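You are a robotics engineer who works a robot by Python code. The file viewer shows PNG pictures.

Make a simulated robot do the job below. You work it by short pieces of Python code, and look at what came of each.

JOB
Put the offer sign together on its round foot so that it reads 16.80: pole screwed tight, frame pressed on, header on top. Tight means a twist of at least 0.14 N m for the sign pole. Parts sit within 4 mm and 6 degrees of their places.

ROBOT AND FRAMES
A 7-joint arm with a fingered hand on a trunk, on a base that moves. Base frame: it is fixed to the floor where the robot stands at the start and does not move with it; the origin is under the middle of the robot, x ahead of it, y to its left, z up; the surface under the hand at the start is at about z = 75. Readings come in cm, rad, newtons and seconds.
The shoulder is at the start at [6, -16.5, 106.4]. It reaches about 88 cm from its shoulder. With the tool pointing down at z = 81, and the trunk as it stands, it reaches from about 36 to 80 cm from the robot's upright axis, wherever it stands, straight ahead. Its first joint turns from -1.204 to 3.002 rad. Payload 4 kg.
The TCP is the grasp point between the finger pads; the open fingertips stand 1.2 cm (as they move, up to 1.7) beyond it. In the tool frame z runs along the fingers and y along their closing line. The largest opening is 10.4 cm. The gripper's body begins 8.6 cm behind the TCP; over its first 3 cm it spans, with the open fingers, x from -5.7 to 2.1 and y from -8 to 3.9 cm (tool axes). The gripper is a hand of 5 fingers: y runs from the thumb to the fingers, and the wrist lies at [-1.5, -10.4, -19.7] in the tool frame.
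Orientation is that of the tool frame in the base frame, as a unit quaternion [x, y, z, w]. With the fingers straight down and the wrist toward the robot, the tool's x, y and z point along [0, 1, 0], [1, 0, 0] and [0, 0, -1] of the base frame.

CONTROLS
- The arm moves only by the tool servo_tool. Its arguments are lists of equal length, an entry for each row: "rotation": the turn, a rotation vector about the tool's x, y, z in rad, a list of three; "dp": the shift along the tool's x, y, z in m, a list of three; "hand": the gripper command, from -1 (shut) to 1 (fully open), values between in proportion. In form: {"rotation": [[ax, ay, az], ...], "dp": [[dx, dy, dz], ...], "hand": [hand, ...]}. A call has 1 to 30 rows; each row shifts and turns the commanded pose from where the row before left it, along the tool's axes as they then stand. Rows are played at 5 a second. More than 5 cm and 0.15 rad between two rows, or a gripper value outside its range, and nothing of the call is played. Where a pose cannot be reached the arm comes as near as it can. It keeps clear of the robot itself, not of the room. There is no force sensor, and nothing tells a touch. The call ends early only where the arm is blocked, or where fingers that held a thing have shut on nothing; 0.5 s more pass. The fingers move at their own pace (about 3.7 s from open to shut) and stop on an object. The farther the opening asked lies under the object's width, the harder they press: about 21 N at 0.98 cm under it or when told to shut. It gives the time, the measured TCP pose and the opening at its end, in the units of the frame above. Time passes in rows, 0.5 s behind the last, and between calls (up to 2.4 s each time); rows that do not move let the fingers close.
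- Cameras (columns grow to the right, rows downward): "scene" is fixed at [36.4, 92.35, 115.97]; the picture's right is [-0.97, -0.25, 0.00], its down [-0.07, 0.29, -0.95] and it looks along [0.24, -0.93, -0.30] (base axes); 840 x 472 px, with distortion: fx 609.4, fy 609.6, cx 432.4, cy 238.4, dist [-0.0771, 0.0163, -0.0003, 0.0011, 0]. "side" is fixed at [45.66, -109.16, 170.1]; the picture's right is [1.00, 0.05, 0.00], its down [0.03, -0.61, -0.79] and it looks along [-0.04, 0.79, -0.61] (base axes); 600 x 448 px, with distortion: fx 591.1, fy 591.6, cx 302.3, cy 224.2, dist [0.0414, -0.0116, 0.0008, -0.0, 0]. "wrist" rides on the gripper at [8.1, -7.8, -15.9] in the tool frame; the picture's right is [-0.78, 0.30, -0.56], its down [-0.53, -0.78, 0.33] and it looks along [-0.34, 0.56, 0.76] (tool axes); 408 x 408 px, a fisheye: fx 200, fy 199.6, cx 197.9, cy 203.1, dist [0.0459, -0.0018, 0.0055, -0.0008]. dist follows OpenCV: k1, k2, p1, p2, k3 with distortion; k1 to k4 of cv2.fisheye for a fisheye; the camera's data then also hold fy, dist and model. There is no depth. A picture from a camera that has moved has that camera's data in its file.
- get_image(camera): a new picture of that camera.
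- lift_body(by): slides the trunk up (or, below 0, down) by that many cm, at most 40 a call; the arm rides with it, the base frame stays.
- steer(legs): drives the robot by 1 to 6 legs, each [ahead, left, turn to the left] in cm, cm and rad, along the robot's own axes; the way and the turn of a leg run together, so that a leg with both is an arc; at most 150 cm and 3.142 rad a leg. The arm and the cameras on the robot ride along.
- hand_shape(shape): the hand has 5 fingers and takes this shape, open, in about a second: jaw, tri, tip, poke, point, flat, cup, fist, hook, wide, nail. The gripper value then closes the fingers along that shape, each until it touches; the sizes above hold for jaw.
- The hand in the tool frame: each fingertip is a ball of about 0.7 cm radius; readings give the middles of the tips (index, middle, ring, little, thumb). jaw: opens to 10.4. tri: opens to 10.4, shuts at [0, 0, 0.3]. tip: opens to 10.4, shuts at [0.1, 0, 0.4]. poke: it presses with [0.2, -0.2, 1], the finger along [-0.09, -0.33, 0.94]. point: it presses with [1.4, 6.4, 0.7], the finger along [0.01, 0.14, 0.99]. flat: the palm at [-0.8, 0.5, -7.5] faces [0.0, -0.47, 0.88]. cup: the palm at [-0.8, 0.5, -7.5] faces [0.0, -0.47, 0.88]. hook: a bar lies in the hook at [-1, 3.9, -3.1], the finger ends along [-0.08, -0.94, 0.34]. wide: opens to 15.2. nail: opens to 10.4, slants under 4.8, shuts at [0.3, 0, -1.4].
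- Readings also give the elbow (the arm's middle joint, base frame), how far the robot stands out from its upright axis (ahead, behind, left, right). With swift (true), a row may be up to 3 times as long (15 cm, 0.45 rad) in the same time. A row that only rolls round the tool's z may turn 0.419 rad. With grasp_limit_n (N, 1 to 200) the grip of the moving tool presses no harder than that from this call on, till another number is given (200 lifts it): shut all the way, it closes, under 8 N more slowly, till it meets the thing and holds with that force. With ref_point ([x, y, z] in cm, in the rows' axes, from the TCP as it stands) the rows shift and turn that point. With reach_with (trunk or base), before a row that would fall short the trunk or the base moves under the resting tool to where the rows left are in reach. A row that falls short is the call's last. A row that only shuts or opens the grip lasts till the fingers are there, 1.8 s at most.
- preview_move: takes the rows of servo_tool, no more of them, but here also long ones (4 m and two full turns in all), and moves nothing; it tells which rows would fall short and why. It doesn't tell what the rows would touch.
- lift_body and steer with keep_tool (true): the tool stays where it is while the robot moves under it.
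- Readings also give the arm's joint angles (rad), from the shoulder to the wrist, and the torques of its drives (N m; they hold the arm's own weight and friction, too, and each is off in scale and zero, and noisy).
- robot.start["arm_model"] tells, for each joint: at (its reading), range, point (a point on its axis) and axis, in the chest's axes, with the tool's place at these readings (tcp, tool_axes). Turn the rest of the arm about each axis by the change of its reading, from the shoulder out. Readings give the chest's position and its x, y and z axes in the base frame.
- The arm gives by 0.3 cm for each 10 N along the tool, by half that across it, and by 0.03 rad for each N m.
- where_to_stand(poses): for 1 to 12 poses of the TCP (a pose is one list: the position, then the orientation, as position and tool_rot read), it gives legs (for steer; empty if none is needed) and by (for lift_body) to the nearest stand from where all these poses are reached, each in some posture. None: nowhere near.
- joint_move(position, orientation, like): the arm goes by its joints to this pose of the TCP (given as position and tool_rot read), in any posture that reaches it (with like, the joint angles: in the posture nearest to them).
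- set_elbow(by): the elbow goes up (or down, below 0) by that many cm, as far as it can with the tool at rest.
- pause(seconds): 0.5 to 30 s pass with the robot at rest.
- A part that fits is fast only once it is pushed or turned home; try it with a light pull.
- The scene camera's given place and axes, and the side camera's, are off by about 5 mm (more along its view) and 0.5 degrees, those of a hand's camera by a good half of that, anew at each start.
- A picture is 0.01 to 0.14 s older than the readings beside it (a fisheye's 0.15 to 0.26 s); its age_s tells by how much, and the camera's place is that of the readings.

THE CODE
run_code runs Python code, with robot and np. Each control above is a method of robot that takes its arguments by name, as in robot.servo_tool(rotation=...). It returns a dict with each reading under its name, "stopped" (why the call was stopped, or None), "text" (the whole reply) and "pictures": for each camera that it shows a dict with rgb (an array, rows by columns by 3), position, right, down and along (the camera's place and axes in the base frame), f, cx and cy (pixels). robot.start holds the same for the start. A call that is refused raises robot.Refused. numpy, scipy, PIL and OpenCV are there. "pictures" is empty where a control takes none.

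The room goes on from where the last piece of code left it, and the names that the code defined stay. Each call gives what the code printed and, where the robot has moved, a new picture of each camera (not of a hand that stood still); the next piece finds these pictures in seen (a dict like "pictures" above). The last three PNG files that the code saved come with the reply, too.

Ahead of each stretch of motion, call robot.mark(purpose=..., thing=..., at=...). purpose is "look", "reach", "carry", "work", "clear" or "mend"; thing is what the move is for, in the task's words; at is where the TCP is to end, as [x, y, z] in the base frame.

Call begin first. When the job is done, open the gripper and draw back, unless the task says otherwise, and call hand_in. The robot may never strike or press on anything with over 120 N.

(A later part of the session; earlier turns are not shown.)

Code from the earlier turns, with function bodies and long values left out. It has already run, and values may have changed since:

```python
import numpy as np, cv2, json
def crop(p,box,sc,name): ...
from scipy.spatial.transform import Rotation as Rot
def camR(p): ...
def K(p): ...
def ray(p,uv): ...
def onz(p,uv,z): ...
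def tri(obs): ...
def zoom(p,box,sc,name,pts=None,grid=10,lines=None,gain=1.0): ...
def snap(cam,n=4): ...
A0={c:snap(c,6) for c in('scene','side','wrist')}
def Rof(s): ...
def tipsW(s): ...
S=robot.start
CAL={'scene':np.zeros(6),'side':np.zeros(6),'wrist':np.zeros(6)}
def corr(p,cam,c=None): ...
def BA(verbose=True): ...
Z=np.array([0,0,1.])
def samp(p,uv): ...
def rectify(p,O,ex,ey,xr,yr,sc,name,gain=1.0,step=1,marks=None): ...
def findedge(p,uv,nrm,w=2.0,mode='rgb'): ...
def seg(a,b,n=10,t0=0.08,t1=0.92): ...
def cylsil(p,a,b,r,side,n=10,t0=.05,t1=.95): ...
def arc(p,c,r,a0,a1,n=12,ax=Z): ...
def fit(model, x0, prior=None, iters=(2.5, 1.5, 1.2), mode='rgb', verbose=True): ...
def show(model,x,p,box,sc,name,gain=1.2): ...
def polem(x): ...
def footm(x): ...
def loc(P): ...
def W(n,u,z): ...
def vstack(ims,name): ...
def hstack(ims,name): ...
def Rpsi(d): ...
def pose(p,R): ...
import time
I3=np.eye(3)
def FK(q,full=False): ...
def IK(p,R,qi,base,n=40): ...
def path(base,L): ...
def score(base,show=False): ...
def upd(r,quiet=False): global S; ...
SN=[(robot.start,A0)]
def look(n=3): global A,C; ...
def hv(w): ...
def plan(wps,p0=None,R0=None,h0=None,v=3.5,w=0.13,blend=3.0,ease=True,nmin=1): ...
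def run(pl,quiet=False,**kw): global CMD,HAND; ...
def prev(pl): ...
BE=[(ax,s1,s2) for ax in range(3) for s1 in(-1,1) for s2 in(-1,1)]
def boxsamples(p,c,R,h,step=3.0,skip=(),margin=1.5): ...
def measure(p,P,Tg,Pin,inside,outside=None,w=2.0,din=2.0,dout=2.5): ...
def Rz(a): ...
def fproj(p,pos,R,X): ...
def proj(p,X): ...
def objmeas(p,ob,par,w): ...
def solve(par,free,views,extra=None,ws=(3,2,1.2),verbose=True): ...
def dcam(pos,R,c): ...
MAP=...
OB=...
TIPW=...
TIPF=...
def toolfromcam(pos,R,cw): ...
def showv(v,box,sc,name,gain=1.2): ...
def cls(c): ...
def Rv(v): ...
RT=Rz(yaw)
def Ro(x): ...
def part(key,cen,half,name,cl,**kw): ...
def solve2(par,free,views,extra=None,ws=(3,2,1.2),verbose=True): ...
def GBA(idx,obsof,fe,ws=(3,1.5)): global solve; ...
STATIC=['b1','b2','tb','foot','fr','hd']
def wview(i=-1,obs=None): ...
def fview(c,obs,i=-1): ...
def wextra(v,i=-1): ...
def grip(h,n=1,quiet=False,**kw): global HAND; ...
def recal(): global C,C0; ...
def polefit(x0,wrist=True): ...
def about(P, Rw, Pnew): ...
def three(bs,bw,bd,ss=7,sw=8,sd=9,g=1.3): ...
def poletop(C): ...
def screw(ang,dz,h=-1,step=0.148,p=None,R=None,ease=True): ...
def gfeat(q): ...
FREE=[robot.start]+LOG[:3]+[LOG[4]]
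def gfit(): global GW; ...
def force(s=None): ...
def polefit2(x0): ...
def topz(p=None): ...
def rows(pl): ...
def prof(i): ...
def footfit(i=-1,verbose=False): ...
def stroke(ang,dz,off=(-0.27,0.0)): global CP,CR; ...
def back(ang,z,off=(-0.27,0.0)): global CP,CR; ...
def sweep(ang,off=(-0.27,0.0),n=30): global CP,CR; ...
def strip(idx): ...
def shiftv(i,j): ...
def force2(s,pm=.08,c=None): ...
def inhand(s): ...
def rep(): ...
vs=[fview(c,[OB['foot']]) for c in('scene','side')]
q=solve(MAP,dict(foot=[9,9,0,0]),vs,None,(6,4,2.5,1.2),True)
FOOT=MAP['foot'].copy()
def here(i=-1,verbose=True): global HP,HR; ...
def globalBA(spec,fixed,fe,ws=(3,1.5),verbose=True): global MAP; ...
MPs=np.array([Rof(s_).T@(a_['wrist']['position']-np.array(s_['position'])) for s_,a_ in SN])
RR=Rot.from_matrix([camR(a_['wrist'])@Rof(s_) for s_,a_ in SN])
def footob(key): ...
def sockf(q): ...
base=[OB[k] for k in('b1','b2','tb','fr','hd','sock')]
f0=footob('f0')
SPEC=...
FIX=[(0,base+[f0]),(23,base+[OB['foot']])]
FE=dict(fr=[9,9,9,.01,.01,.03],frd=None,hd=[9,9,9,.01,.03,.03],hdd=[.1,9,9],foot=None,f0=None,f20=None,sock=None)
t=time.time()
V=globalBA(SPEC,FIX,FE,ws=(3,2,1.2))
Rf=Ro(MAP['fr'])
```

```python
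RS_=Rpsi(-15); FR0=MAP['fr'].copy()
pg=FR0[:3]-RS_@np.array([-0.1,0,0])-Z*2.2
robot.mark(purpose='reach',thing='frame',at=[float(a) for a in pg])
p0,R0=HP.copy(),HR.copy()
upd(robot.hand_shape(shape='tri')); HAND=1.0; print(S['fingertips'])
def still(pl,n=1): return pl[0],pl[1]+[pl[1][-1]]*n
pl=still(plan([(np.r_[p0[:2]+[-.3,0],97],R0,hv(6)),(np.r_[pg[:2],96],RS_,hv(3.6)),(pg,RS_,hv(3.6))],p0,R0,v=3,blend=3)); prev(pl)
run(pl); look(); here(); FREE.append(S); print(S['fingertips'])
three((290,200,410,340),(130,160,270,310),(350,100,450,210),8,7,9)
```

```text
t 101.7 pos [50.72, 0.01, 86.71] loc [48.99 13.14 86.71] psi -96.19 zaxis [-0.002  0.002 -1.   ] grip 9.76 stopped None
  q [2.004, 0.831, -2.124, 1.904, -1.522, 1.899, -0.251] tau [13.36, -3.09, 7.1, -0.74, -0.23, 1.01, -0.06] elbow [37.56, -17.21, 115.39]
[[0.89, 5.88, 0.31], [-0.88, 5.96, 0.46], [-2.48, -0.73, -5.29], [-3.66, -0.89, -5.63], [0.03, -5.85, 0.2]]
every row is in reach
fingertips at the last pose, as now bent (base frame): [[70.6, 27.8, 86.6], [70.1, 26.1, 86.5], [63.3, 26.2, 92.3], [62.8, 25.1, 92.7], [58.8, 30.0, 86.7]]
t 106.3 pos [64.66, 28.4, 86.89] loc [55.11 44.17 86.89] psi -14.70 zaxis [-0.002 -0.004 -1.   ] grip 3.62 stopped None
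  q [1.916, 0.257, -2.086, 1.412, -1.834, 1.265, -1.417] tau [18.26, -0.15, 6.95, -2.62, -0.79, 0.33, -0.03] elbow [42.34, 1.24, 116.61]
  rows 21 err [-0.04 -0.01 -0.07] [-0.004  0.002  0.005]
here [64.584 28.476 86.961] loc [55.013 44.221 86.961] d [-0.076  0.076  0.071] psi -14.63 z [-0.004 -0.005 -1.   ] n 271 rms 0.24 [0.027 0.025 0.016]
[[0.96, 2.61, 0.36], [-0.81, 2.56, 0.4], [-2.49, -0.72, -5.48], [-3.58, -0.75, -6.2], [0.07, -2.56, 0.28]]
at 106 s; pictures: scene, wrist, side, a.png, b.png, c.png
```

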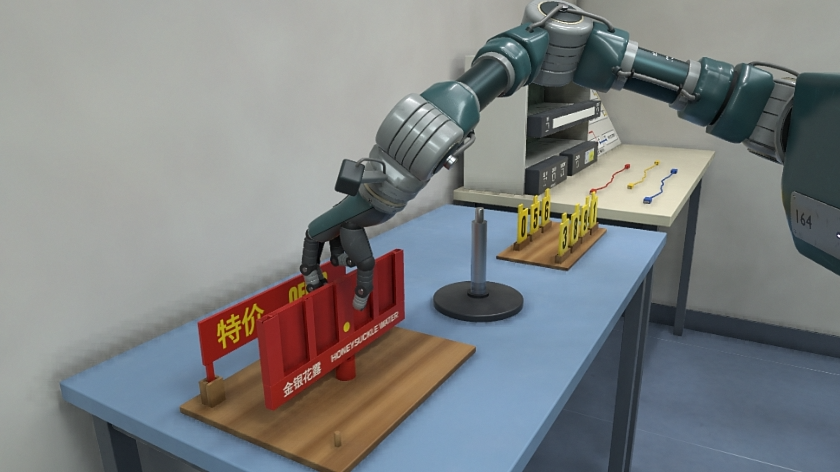

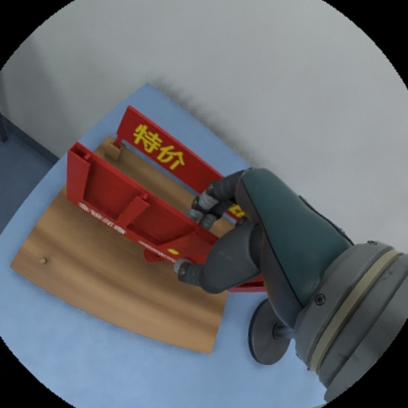

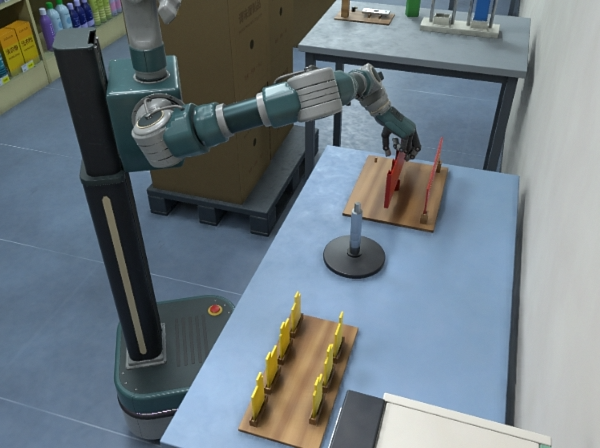

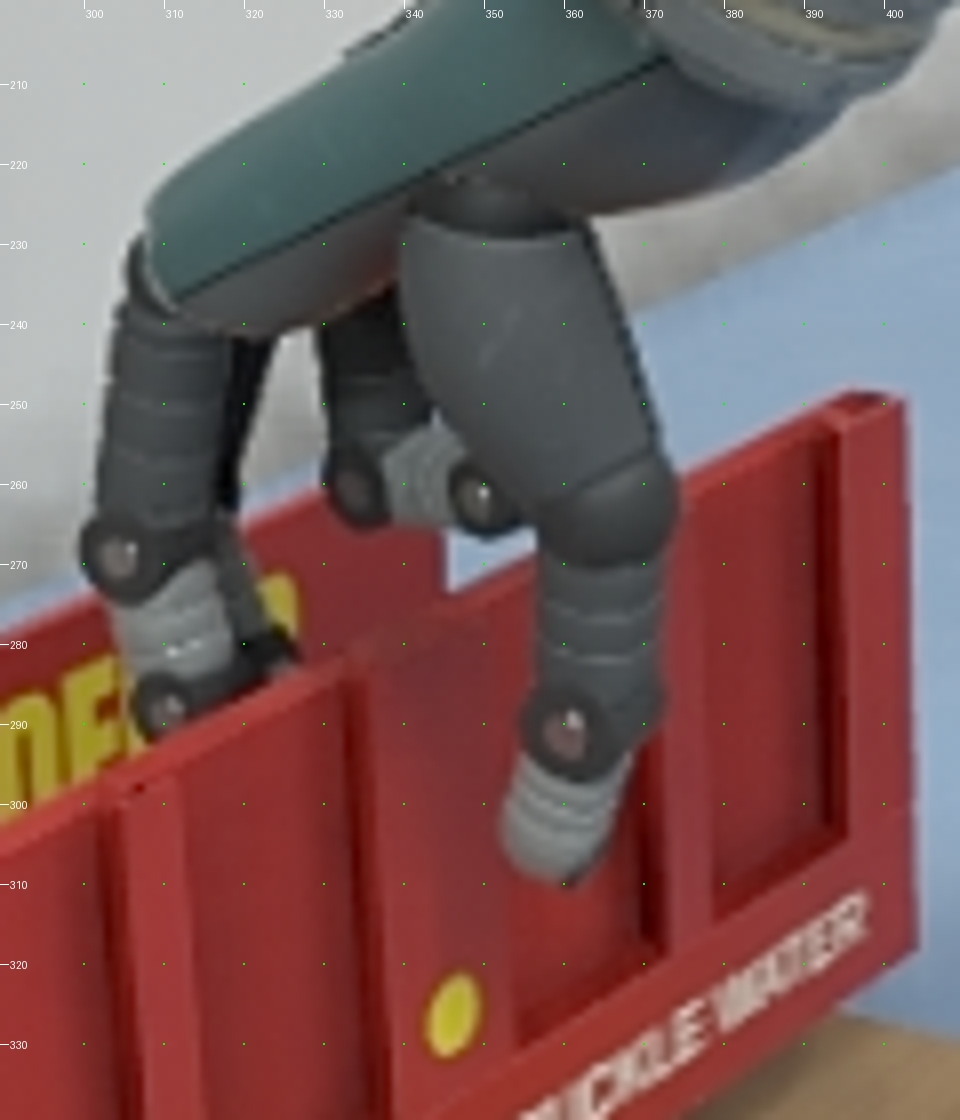

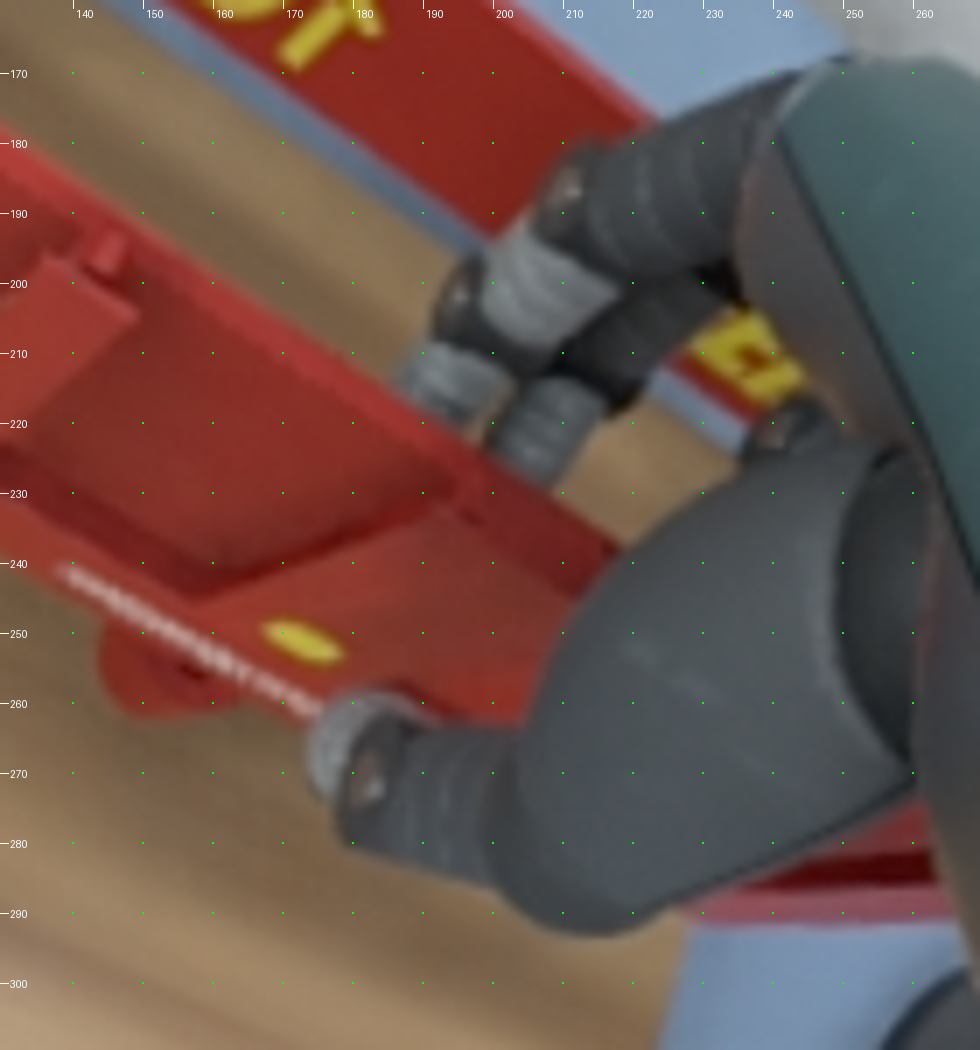

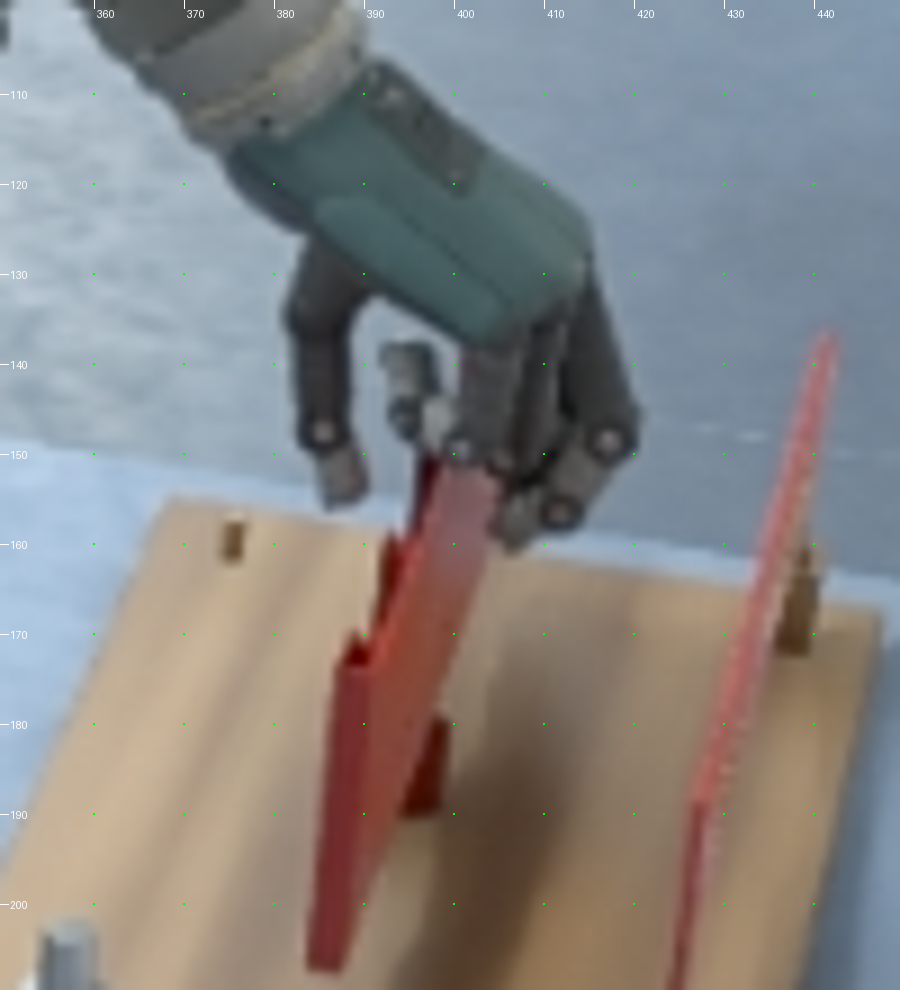

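```python
WF=dict(C['wrist']); IFR=len(SN)-1
vstack([rectify(WF,FR0[:3],-Rf[:,1],Rf[:,0],(-14.5,-5),(-1.5,1.5),140,None,gain=1.5,step=.5),rectify(WF,FR0[:3],-Rf[:,1],Rf[:,0],(-8,1.5),(-1.5,1.5),140,None,gain=1.5,step=.5)],'a.png')
zoom(WF,(55,135,160,235),11,'b.png',gain=1.5)
pg=FR0[:3]-RS_@np.array([0.04,0,0])-Z*2.2
run(((HP,HR),[(pg,RS_,hv(2.6)),(pg,RS_,-1)])); look(); here(); force(); print(S['fingertips'])
def objfit(key,parts,x0=None,prior=None,ws=(4,2,1.2),cams=('scene','side','wrist'),verbose=True,static=None):
    st=[OB[k] for k in (static or STATIC) if k!=key]
    v=wview(-1,st+(parts if 'wrist' in cams else [])); vs=[v]+[fview(c,parts) for c in cams if c!='wrist']
    par=dict(MAP); 
    if x0 is not None: par[key]=np.array(x0,float)
    q=solve(par,{'v':None,key:prior or [2,2,2,.1,.1,.1]},vs,wextra(v),ws,verbose); MAP[key]=q[key]
    global HP,HR
    HP,HR=toolfromcam(*v['cam'](q),CAL['wrist']); C['wrist']=v['pp']
    print(key,'loc',loc(q[key][:3]),'rot',q[key][3:],'in tool',HR.T@(q[key][:3]-HP),'hand',loc(HP)); return vs
VS=objfit('fr',[OB['fr'],OB['sock']])
```

```text
t 108.6 pos [64.78, 28.33, 86.89] loc [55.24 44.13 86.89] psi -15.21 zaxis [ 0.002  0.007 -1.   ] grip 0.45 stopped None
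  q [1.916, 0.265, -2.087, 1.421, -1.841, 1.26, -1.4] tau [18.76, 0.81, 7.0, -1.81, -0.63, 0.45, -0.05] elbow [42.32, 1.22, 116.62]
  rows 2 err [ 0.12  0.06 -0.07] [ 0.007 -0.002 -0.004]
here [64.724 28.342 86.82 ] loc [55.183 44.128 86.82 ] d [-0.056  0.012 -0.07 ] psi -15.13 z [ 0.003  0.006 -1.   ] n 208 rms 0.22 [0.035 0.033 0.02 ]
  resid [ 0.32  0.18 -0.06  0.42  0.12  0.05  0.04] F on things [-1.3 -1.   0.5] M [ 0.17 -0.1   0.04]
[[0.73, 0.78, 0.42], [-0.9, 0.87, 0.27], [-2.38, -0.73, -6.09], [-3.63, -0.64, -6.75], [-0.11, -1.21, 0.24]]
w b1:94 0.00/0.17 tb:25 0.40/0.12 foot:29 0.06/0.15 hd:55 -0.07/0.20 fr:37 0.01/0.59 sock:12 0.14/0.34
scene fr:104 -0.02/0.20 sock:19 -0.07/0.13
side fr:26 0.02/0.29 sock:2 -0.03/0.19
v [-0.0839, -0.0034, 0.1346, 0.0004, 0.0012, 0.0005] sd [0.034, 0.03, 0.019, 0.001, 0.001, 0.001]
fr [64.414, 28.4105, 89.2279, 0.0034, -0.0101, 0.0638] sd [0.018, 0.021, 0.017, 0.002, 0.002, 0.001]
fr loc [54.866 44.114 89.228] rot [ 0.003 -0.01   0.064] in tool [ 0.008 -0.327 -2.407] hand [55.193 44.121 86.821]
at 109 s; pictures: scene, wrist, side, a.png, b.png
```

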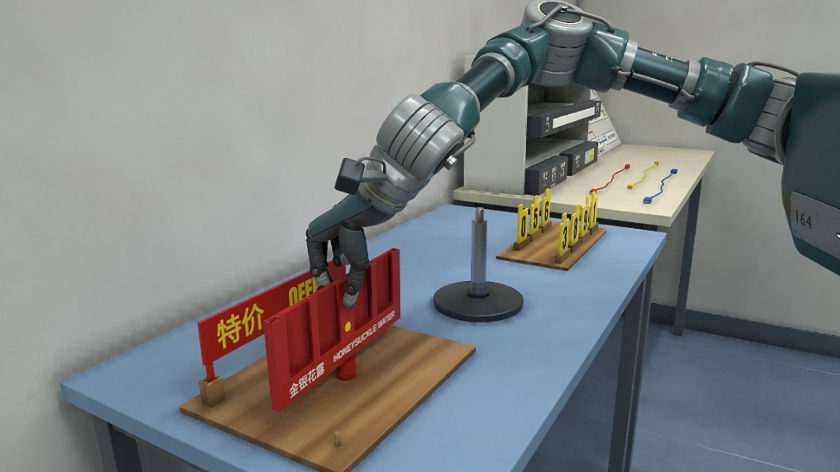

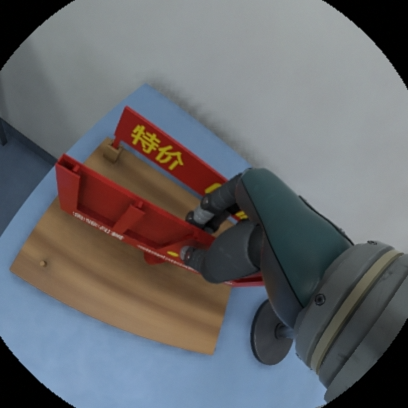

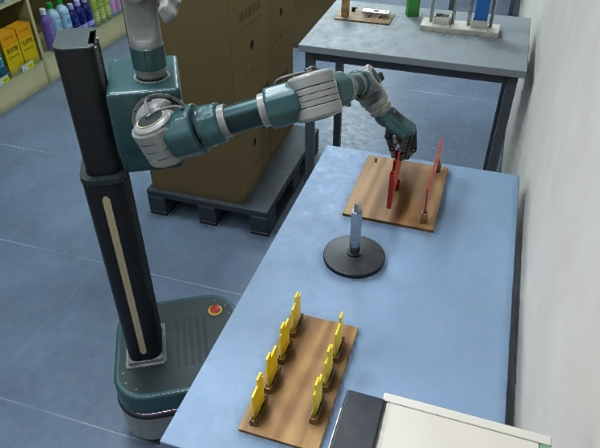

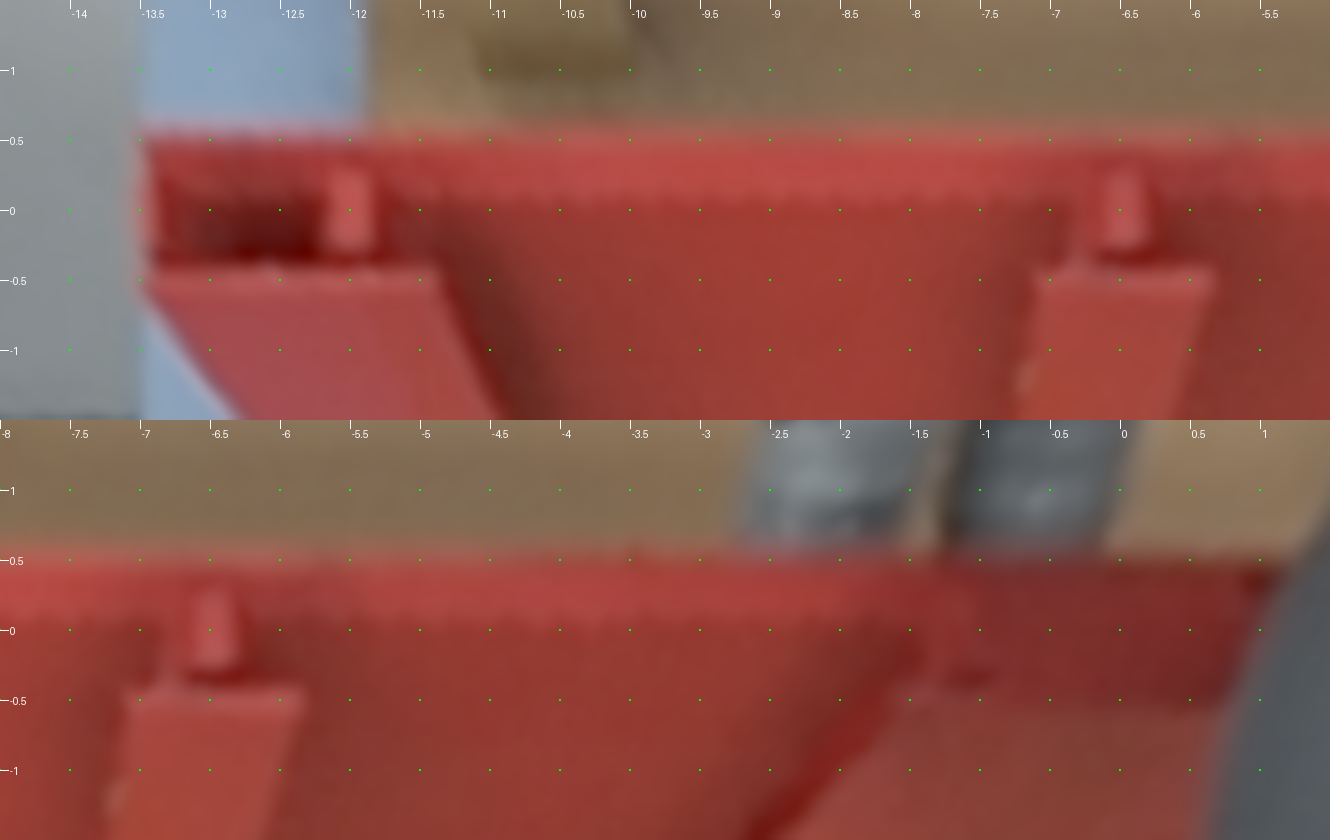

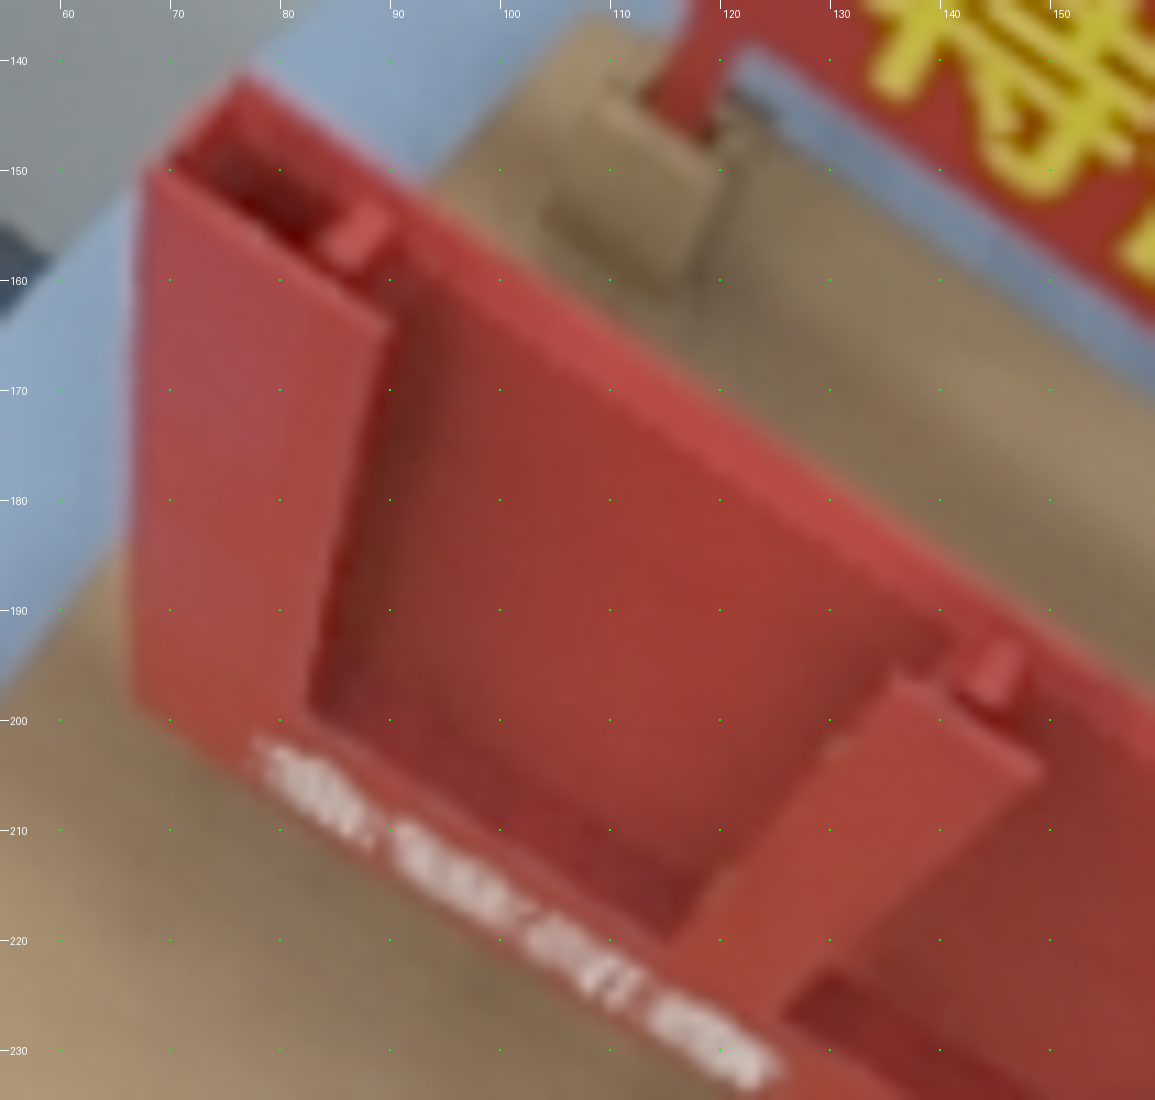

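```python
VS=objfit('fr',[OB['fr'],OB['sock']],verbose=False); print(len(VS[0]['r']),VS[0]['r'].std())
Cq={c:corr(SN[IFR][1][c],c) for c in('scene','side')}
def pm(x):
    E=[]; b=np.array([x[0],x[1],77.3]); t=b+Z*12.2; tt=np.array([x[0],x[1],x[2]])
    for p in Cq.values():
        for s_ in(1,-1): E.append((p,cylsil(p,b,t,x[3],s_,14,.2,.95)))
    p=Cq['scene']; E+=[(p,cylsil(p,t,tt,.68,1,5,.3,.85)),(p,cylsil(p,t,tt,.68,-1,5,.3,.85)),(p,arc(p,tt,.63,140,220,5))]
    return E
xt=fit(pm,[*MAP['foot'][:2],91.6,1.2],prior=[1,.01,1,1],iters=(1.5,1))
PT_=np.r_[(xt[0]+MAP['foot'][0])/2,MAP['foot'][1],xt[2]]; print(PT_)
def sockbot(): return MAP['fr'][:3]-Ro(MAP['fr'])[:,2]*13.1
Rw=RT@Ro(MAP['fr']).T; pe,Re=about(sockbot(),Rw,PT_+Z*0.9)
robot.mark(purpose='carry',thing='frame',at=[float(a) for a in pe-Z*3])
pl=still(plan([(HP+Z*9,HR,-1),(np.r_[(HP*.7+pe*.3)[:2],pe[2]+2],Re,-1),(pe+Z*2.2,Re,-1),(pe,Re,-1)],HP,HR,v=2.5,blend=3)); prev(pl)
def carry(key,pl,**kw):
    Rh=HR.T@Ro(MAP[key]); ph=HR.T@(MAP[key][:3]-HP)
    run(pl,**kw); look(); MAP[key]=np.r_[np.array(S['position'])+Rof(S)@ph,Rot.from_matrix(RT.T@Rof(S)@Rh).as_rotvec()]
carry('fr',pl); force(); print(S['fingertips'])
VS=objfit('fr',[OB['fr'],OB['sock']],ws=(5,3,2,1.2)); print('socket - pole',loc(sockbot()-PT_))
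showv(VS[0],(30,130,290,330),5,'a.png'); showv(VS[1],(400,70,550,240),6,'b.png'); showv(VS[2],(320,100,410,260),7,'c.png')
```

```text
fr loc [54.866 44.114 89.228] rot [ 0.003 -0.01   0.064] in tool [ 0.008 -0.328 -2.407] hand [55.194 44.122 86.821]
253 0.3185813714363004
x [52.846 -0.628 91.575  1.222]
sd [0.008 0.01  0.022 0.009]
res [(14, 0.08, 0.08), (14, 0.03, 0.17), (13, 0.21, 0.26), (13, 0.45, 0.36), (5, 0.23, 0.12), (5, 0.27, 0.08), (5, 0.0, 0.04)]
[52.82  -0.633 91.575]
every row is in reach
fingertips at the last pose, as now bent (base frame): [[54.0, -0.3, 102.9], [53.6, -1.9, 103.0], [51.6, -2.8, 109.4], [51.3, -3.9, 110.0], [51.9, -0.4, 103.0]]
t 113.3 pos [53.11, -0.82, 103.33] loc [ 51.51  12.95 103.33] psi -18.80 zaxis [-0.007  0.003 -1.   ] grip 0.27 stopped None
  q [2.461, 1.148, -2.047, 2.086, -1.745, 1.621, -1.738] tau [9.28, -7.34, 8.0, -2.31, -1.01, 0.0, -0.04] elbow [27.66, -26.25, 117.85]
  rows 22 err [ 0.   -0.09  0.16] [-0.004 -0.002  0.   ]
  resid [ 0.21  0.25  0.52 -0.15 -0.2  -0.1   0.02] F on things [ 0.2 -0.4  0.8] M [ 0.09 -0.09  0.06]
[[1.18, 0.7, 0.4], [-0.8, 0.81, 0.3], [-2.53, -0.44, -6.64], [-3.69, -0.51, -7.12], [0.14, -1.33, 0.38]]
w b1:24 0.08/0.32 b2:31 -0.04/0.23 tb:41 0.24/0.37 foot:36 -0.13/0.16 hd:38 -0.03/0.11 fr:6 0.42/0.80 sock:7 -0.33/0.82
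scene fr:94 -0.01/0.19 sock:18 -0.13/0.15
side fr:32 -0.04/0.28 sock:7 0.02/0.11
v [0.0201, 0.0625, 0.0249, -0.0003, -0.0001, 0.0014] sd [0.043, 0.041, 0.041, 0.001, 0.001, 0.001]
fr [53.0618, -0.3674, 105.5225, -0.0175, 0.0261, -0.0382] sd [0.023, 0.054, 0.016, 0.002, 0.003, 0.001]
fr loc [ 51.349  13.379 105.522] rot [-0.017  0.026 -0.038] in tool [ 0.365 -0.232 -2.098] hand [ 51.542  13.    103.423]
socket - pole [-0.181  0.097  0.854]
at 113 s; pictures: scene, wrist, side, a.png, b.png, c.png
```

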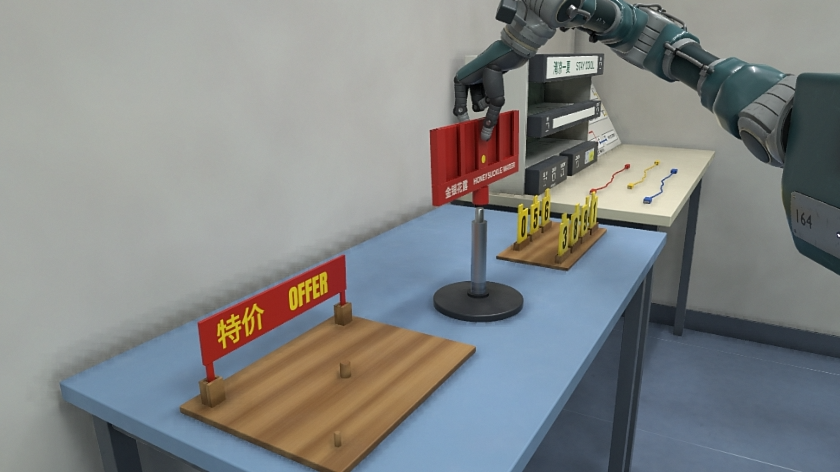

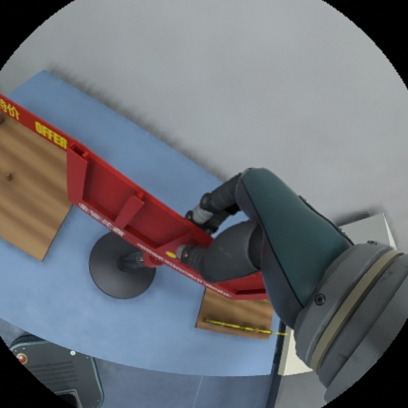

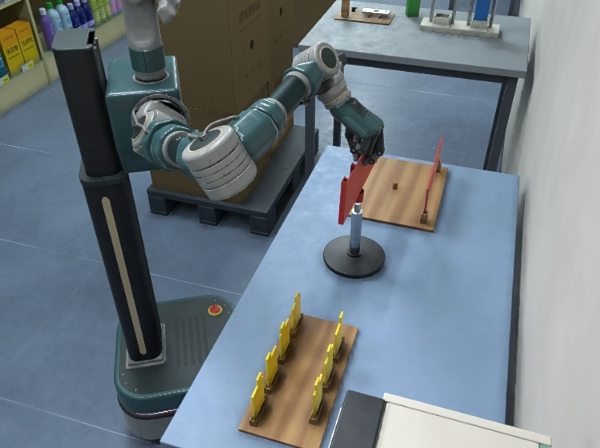

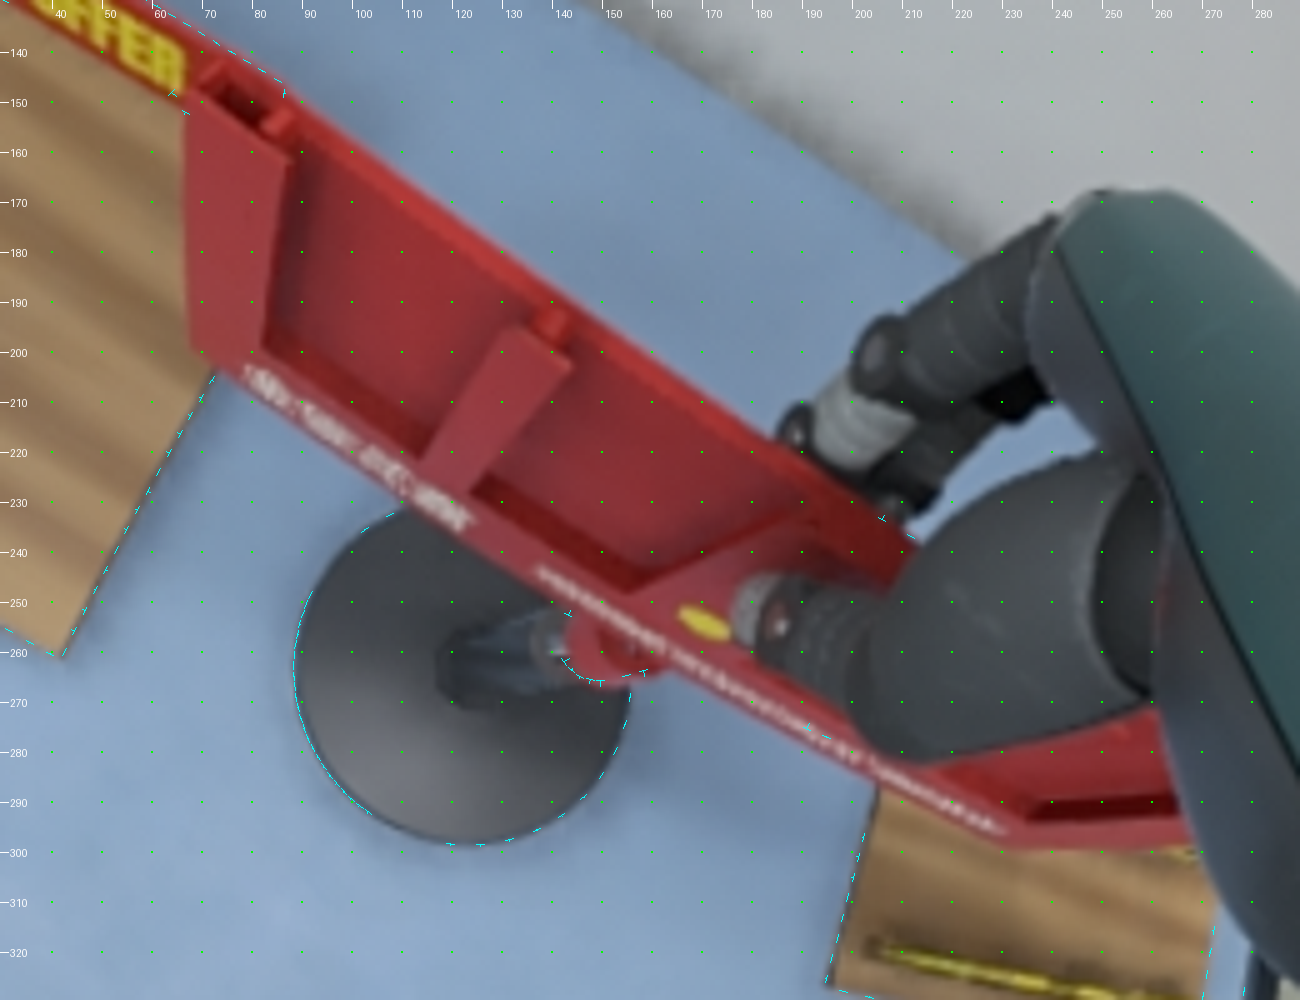

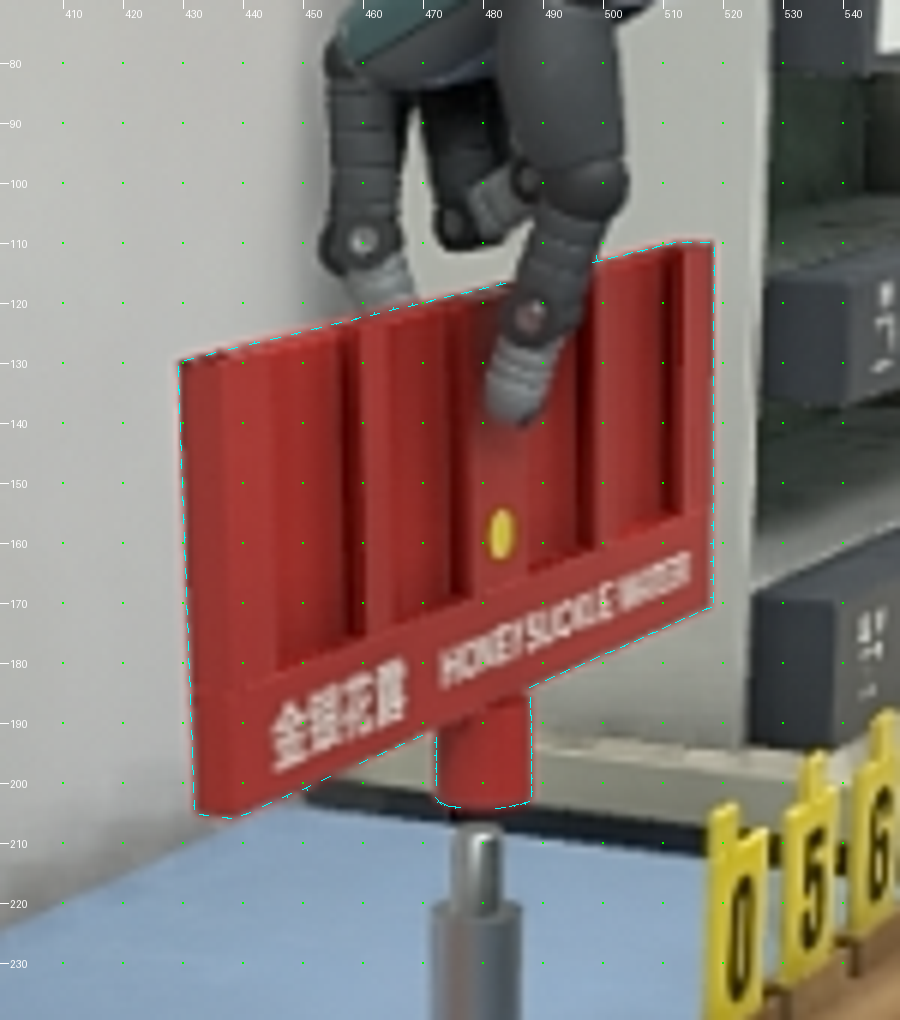

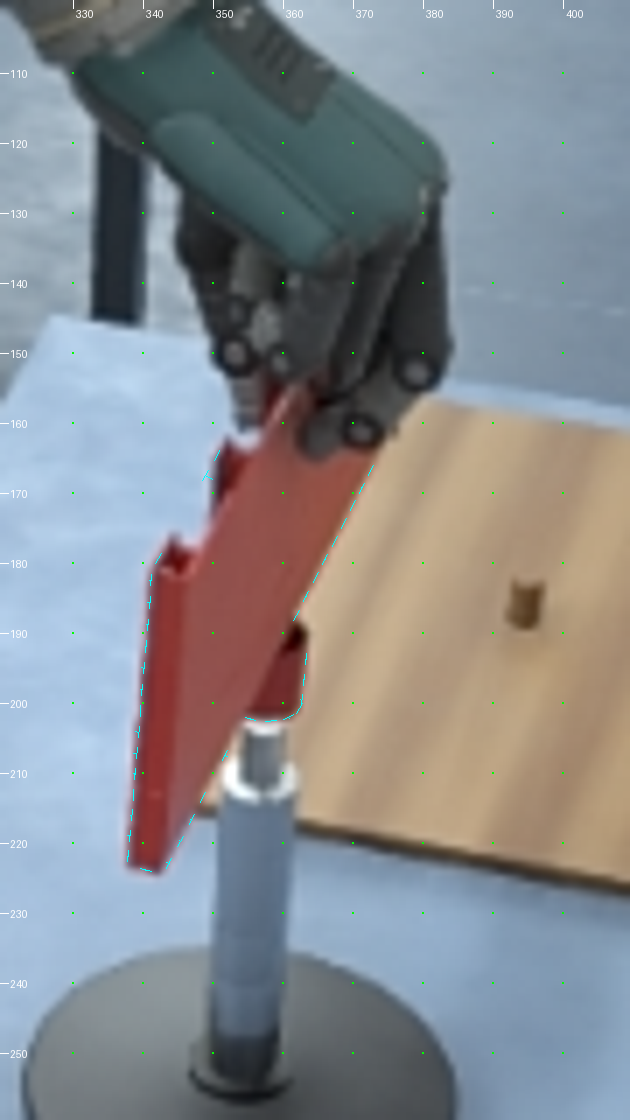

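```python
def boxlines(p,ob,q=None):
    k,c,R,h=ob['f'](MAP if q is None else q); L=[]
    for ax,s1,s2 in BE:
        e=np.zeros((2,3)); e[:,(ax+1)%3]=s1; e[:,(ax+2)%3]=s2; e[:,ax]=[-1,1]; e=c+(e*h)@R.T; L.append(proj(p,seg(e[0],e[1],10,0,1)))
    return L
zoom(C['wrist'],(30,130,290,330),5,'a.png',lines=boxlines(C['wrist'],OB['fr']))
xfix=MAP['fr'].copy()
VS=objfit('fr',[OB['fr'],OB['sock']],ws=(8,5,3,2,1.2),cams=('wrist',),static=['b1','b2','tb','foot']); print('socket - pole',loc(sockbot()-PT_))
showv(VS[0],(30,130,290,330),5,'b.png')
VS=objfit('fr',[OB['fr'],OB['sock']],ws=(3,2,1.5),static=['b1','b2','tb','foot']); print('socket - pole',loc(sockbot()-PT_))
```

```text
w b1:24 0.14/0.32 b2:31 -0.03/0.22 tb:41 0.21/0.33 foot:36 -0.12/0.14 fr:64 -0.04/0.30 sock:13 -0.10/0.31
v [0.0651, 0.0475, 0.0058, -0.0003, 0.0003, 0.0009] sd [0.055, 0.05, 0.046, 0.001, 0.001, 0.001]
fr [53.1188, -0.416, 105.6075, -0.041, 0.033, -0.1316] sd [0.096, 0.085, 0.095, 0.008, 0.005, 0.004]
fr loc [ 51.416  13.346 105.607] rot [-0.041  0.033 -0.132] in tool [ 0.351 -0.176 -2.143] hand [ 51.554  12.986 103.463]
socket - pole [-0.234 -0.22   0.95 ]
w b1:24 0.21/0.33 b2:31 -0.01/0.24 tb:41 0.24/0.34 foot:36 -0.11/0.11 fr:64 -0.14/0.34 sock:13 -0.13/0.39
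scene fr:44 0.11/0.60 sock:18 -0.18/0.51
side fr:1 1.12/0.00 sock:7 0.29/0.23
v [0.0458, -0.0057, 0.018, 0.0003, 0.0003, 0.0013] sd [0.051, 0.042, 0.041, 0.001, 0.001, 0.001]
fr [53.2247, -0.3676, 105.508, -0.0417, 0.0343, -0.1326] sd [0.05, 0.048, 0.023, 0.003, 0.003, 0.002]
fr loc [ 51.506  13.42  105.508] rot [-0.042  0.034 -0.133] in tool [ 0.398 -0.125 -2.048] hand [ 51.589  13.017 103.459]
socket - pole [-0.162 -0.153  0.852]
at 113 s; pictures: a.png, b.png
```

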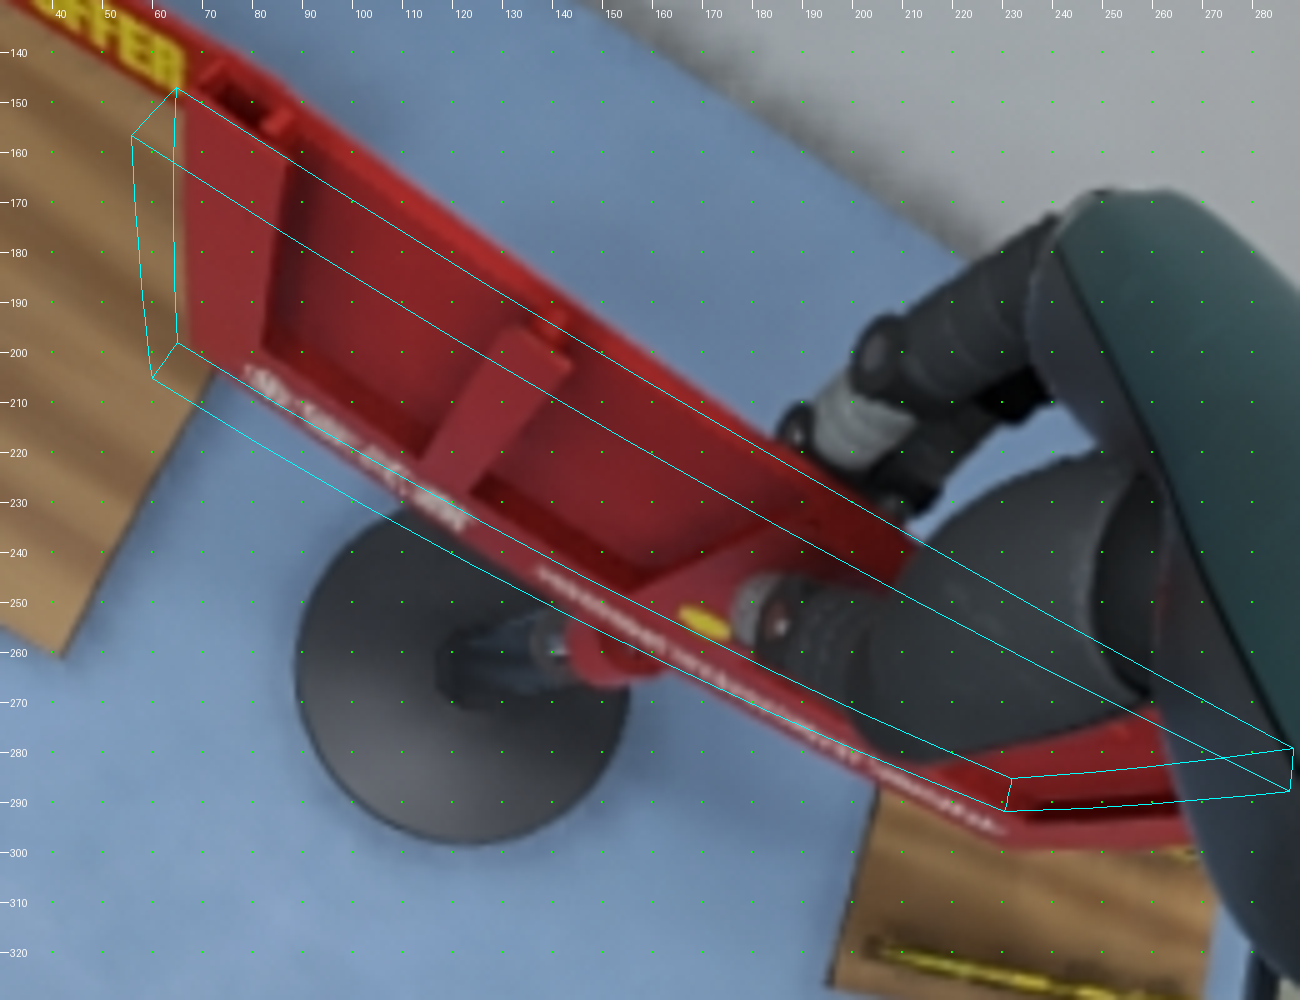

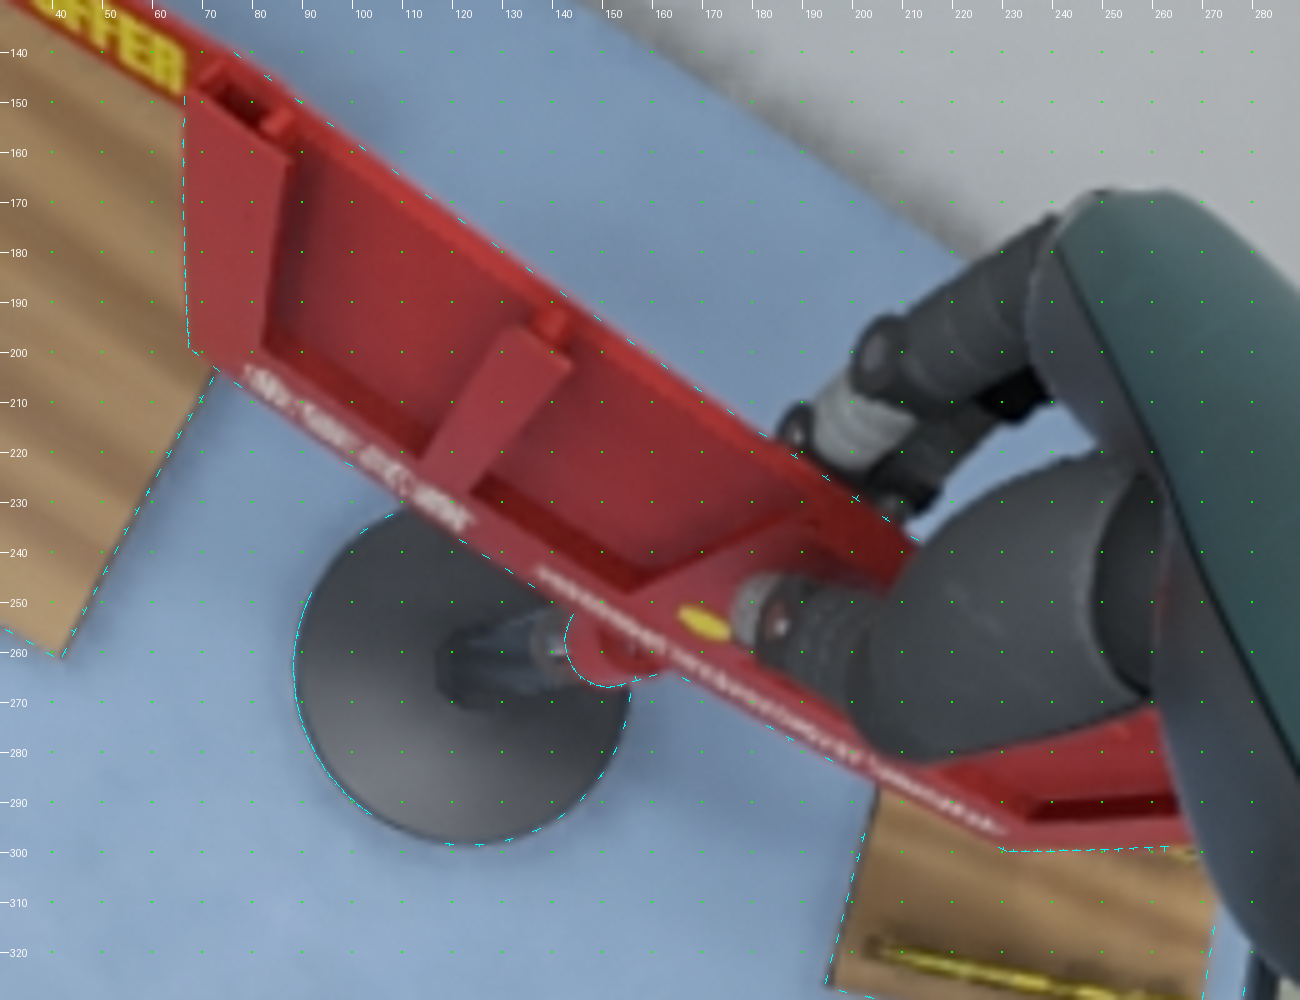

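```python
STATIC=['b1','b2','tb','foot']
upd(robot.pause(seconds=0.6)); look(); print(S['fingertips'],[A[c]['age_s'] for c in A])
def multi(key,parts,x0,cams,yaws=(-.08,0,.08)):
    best=None
    for dy in yaws:
        x=np.array(x0); x[5]+=dy; vs=objfit(key,parts,x0=x,ws=(8,5,3,2,1.2),cams=cams,verbose=False)
        sc=sum((np.abs(v['r'])<.5).sum() for v in vs)
        if best is None or sc>best[0]: best=(sc,MAP[key].copy(),vs)
    MAP[key]=best[1]; print('best',cams,best[0],loc(best[1][:3]),best[1][3:]); return best[2]
PF=[OB['fr'],OB['sock']]
multi('fr',PF,xfix,('wrist',)); print('socket - pole',loc(sockbot()-PT_)); xw=MAP['fr'].copy()
VS=multi('fr',PF,xfix,('scene','side')); print('socket - pole',loc(sockbot()-PT_))
```

```text
t 113.9 pos [53.12, -0.84, 103.33] loc [ 51.53  12.94 103.33] psi -18.96 zaxis [-0.007  0.003 -1.   ] grip 0.27 stopped None
  q [2.461, 1.148, -2.049, 2.084, -1.744, 1.62, -1.738] tau [9.51, -8.01, 8.14, -2.51, -0.91, 0.09, -0.03] elbow [27.66, -26.25, 117.85]
[[1.18, 0.7, 0.4], [-0.83, 0.92, 0.34], [-2.53, -0.44, -6.64], [-3.69, -0.51, -7.12], [0.14, -1.33, 0.38]] [0.024, 0.032, 0.251]
fr loc [ 50.458  13.19  107.335] rot [ 0.028 -0.017 -0.079] in tool [ 0.149 -1.168 -3.891] hand [ 51.588  12.968 103.436]
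fr loc [ 51.491  13.269 105.533] rot [-0.019  0.034 -0.007] in tool [ 0.295 -0.131 -2.094] hand [ 51.588  12.968 103.438]
fr loc [ 51.492  13.265 105.533] rot [-0.018  0.034 -0.007] in tool [ 0.292 -0.13  -2.094] hand [ 51.588  12.968 103.438]
best ('wrist',) 177 [ 51.492  13.265 105.533] [-0.018  0.034 -0.007]
socket - pole [-0.143 -0.033  0.868]
fr loc [ 51.344  13.379 105.527] rot [-0.01   0.025 -0.005] in tool [ 0.396 -0.285 -2.086] hand [ 51.588  12.968 103.438]
fr loc [ 51.344  13.379 105.527] rot [-0.01   0.025 -0.005] in tool [ 0.396 -0.285 -2.086] hand [ 51.588  12.968 103.438]
fr loc [ 51.344  13.38  105.527] rot [-0.01   0.025 -0.005] in tool [ 0.396 -0.285 -2.086] hand [ 51.588  12.968 103.438]
best ('scene', 'side') 263 [ 51.344  13.379 105.527] [-0.01   0.025 -0.005]
socket - pole [-0.17   0.183  0.856]
at 114 s; pictures: scene, wrist, side
```

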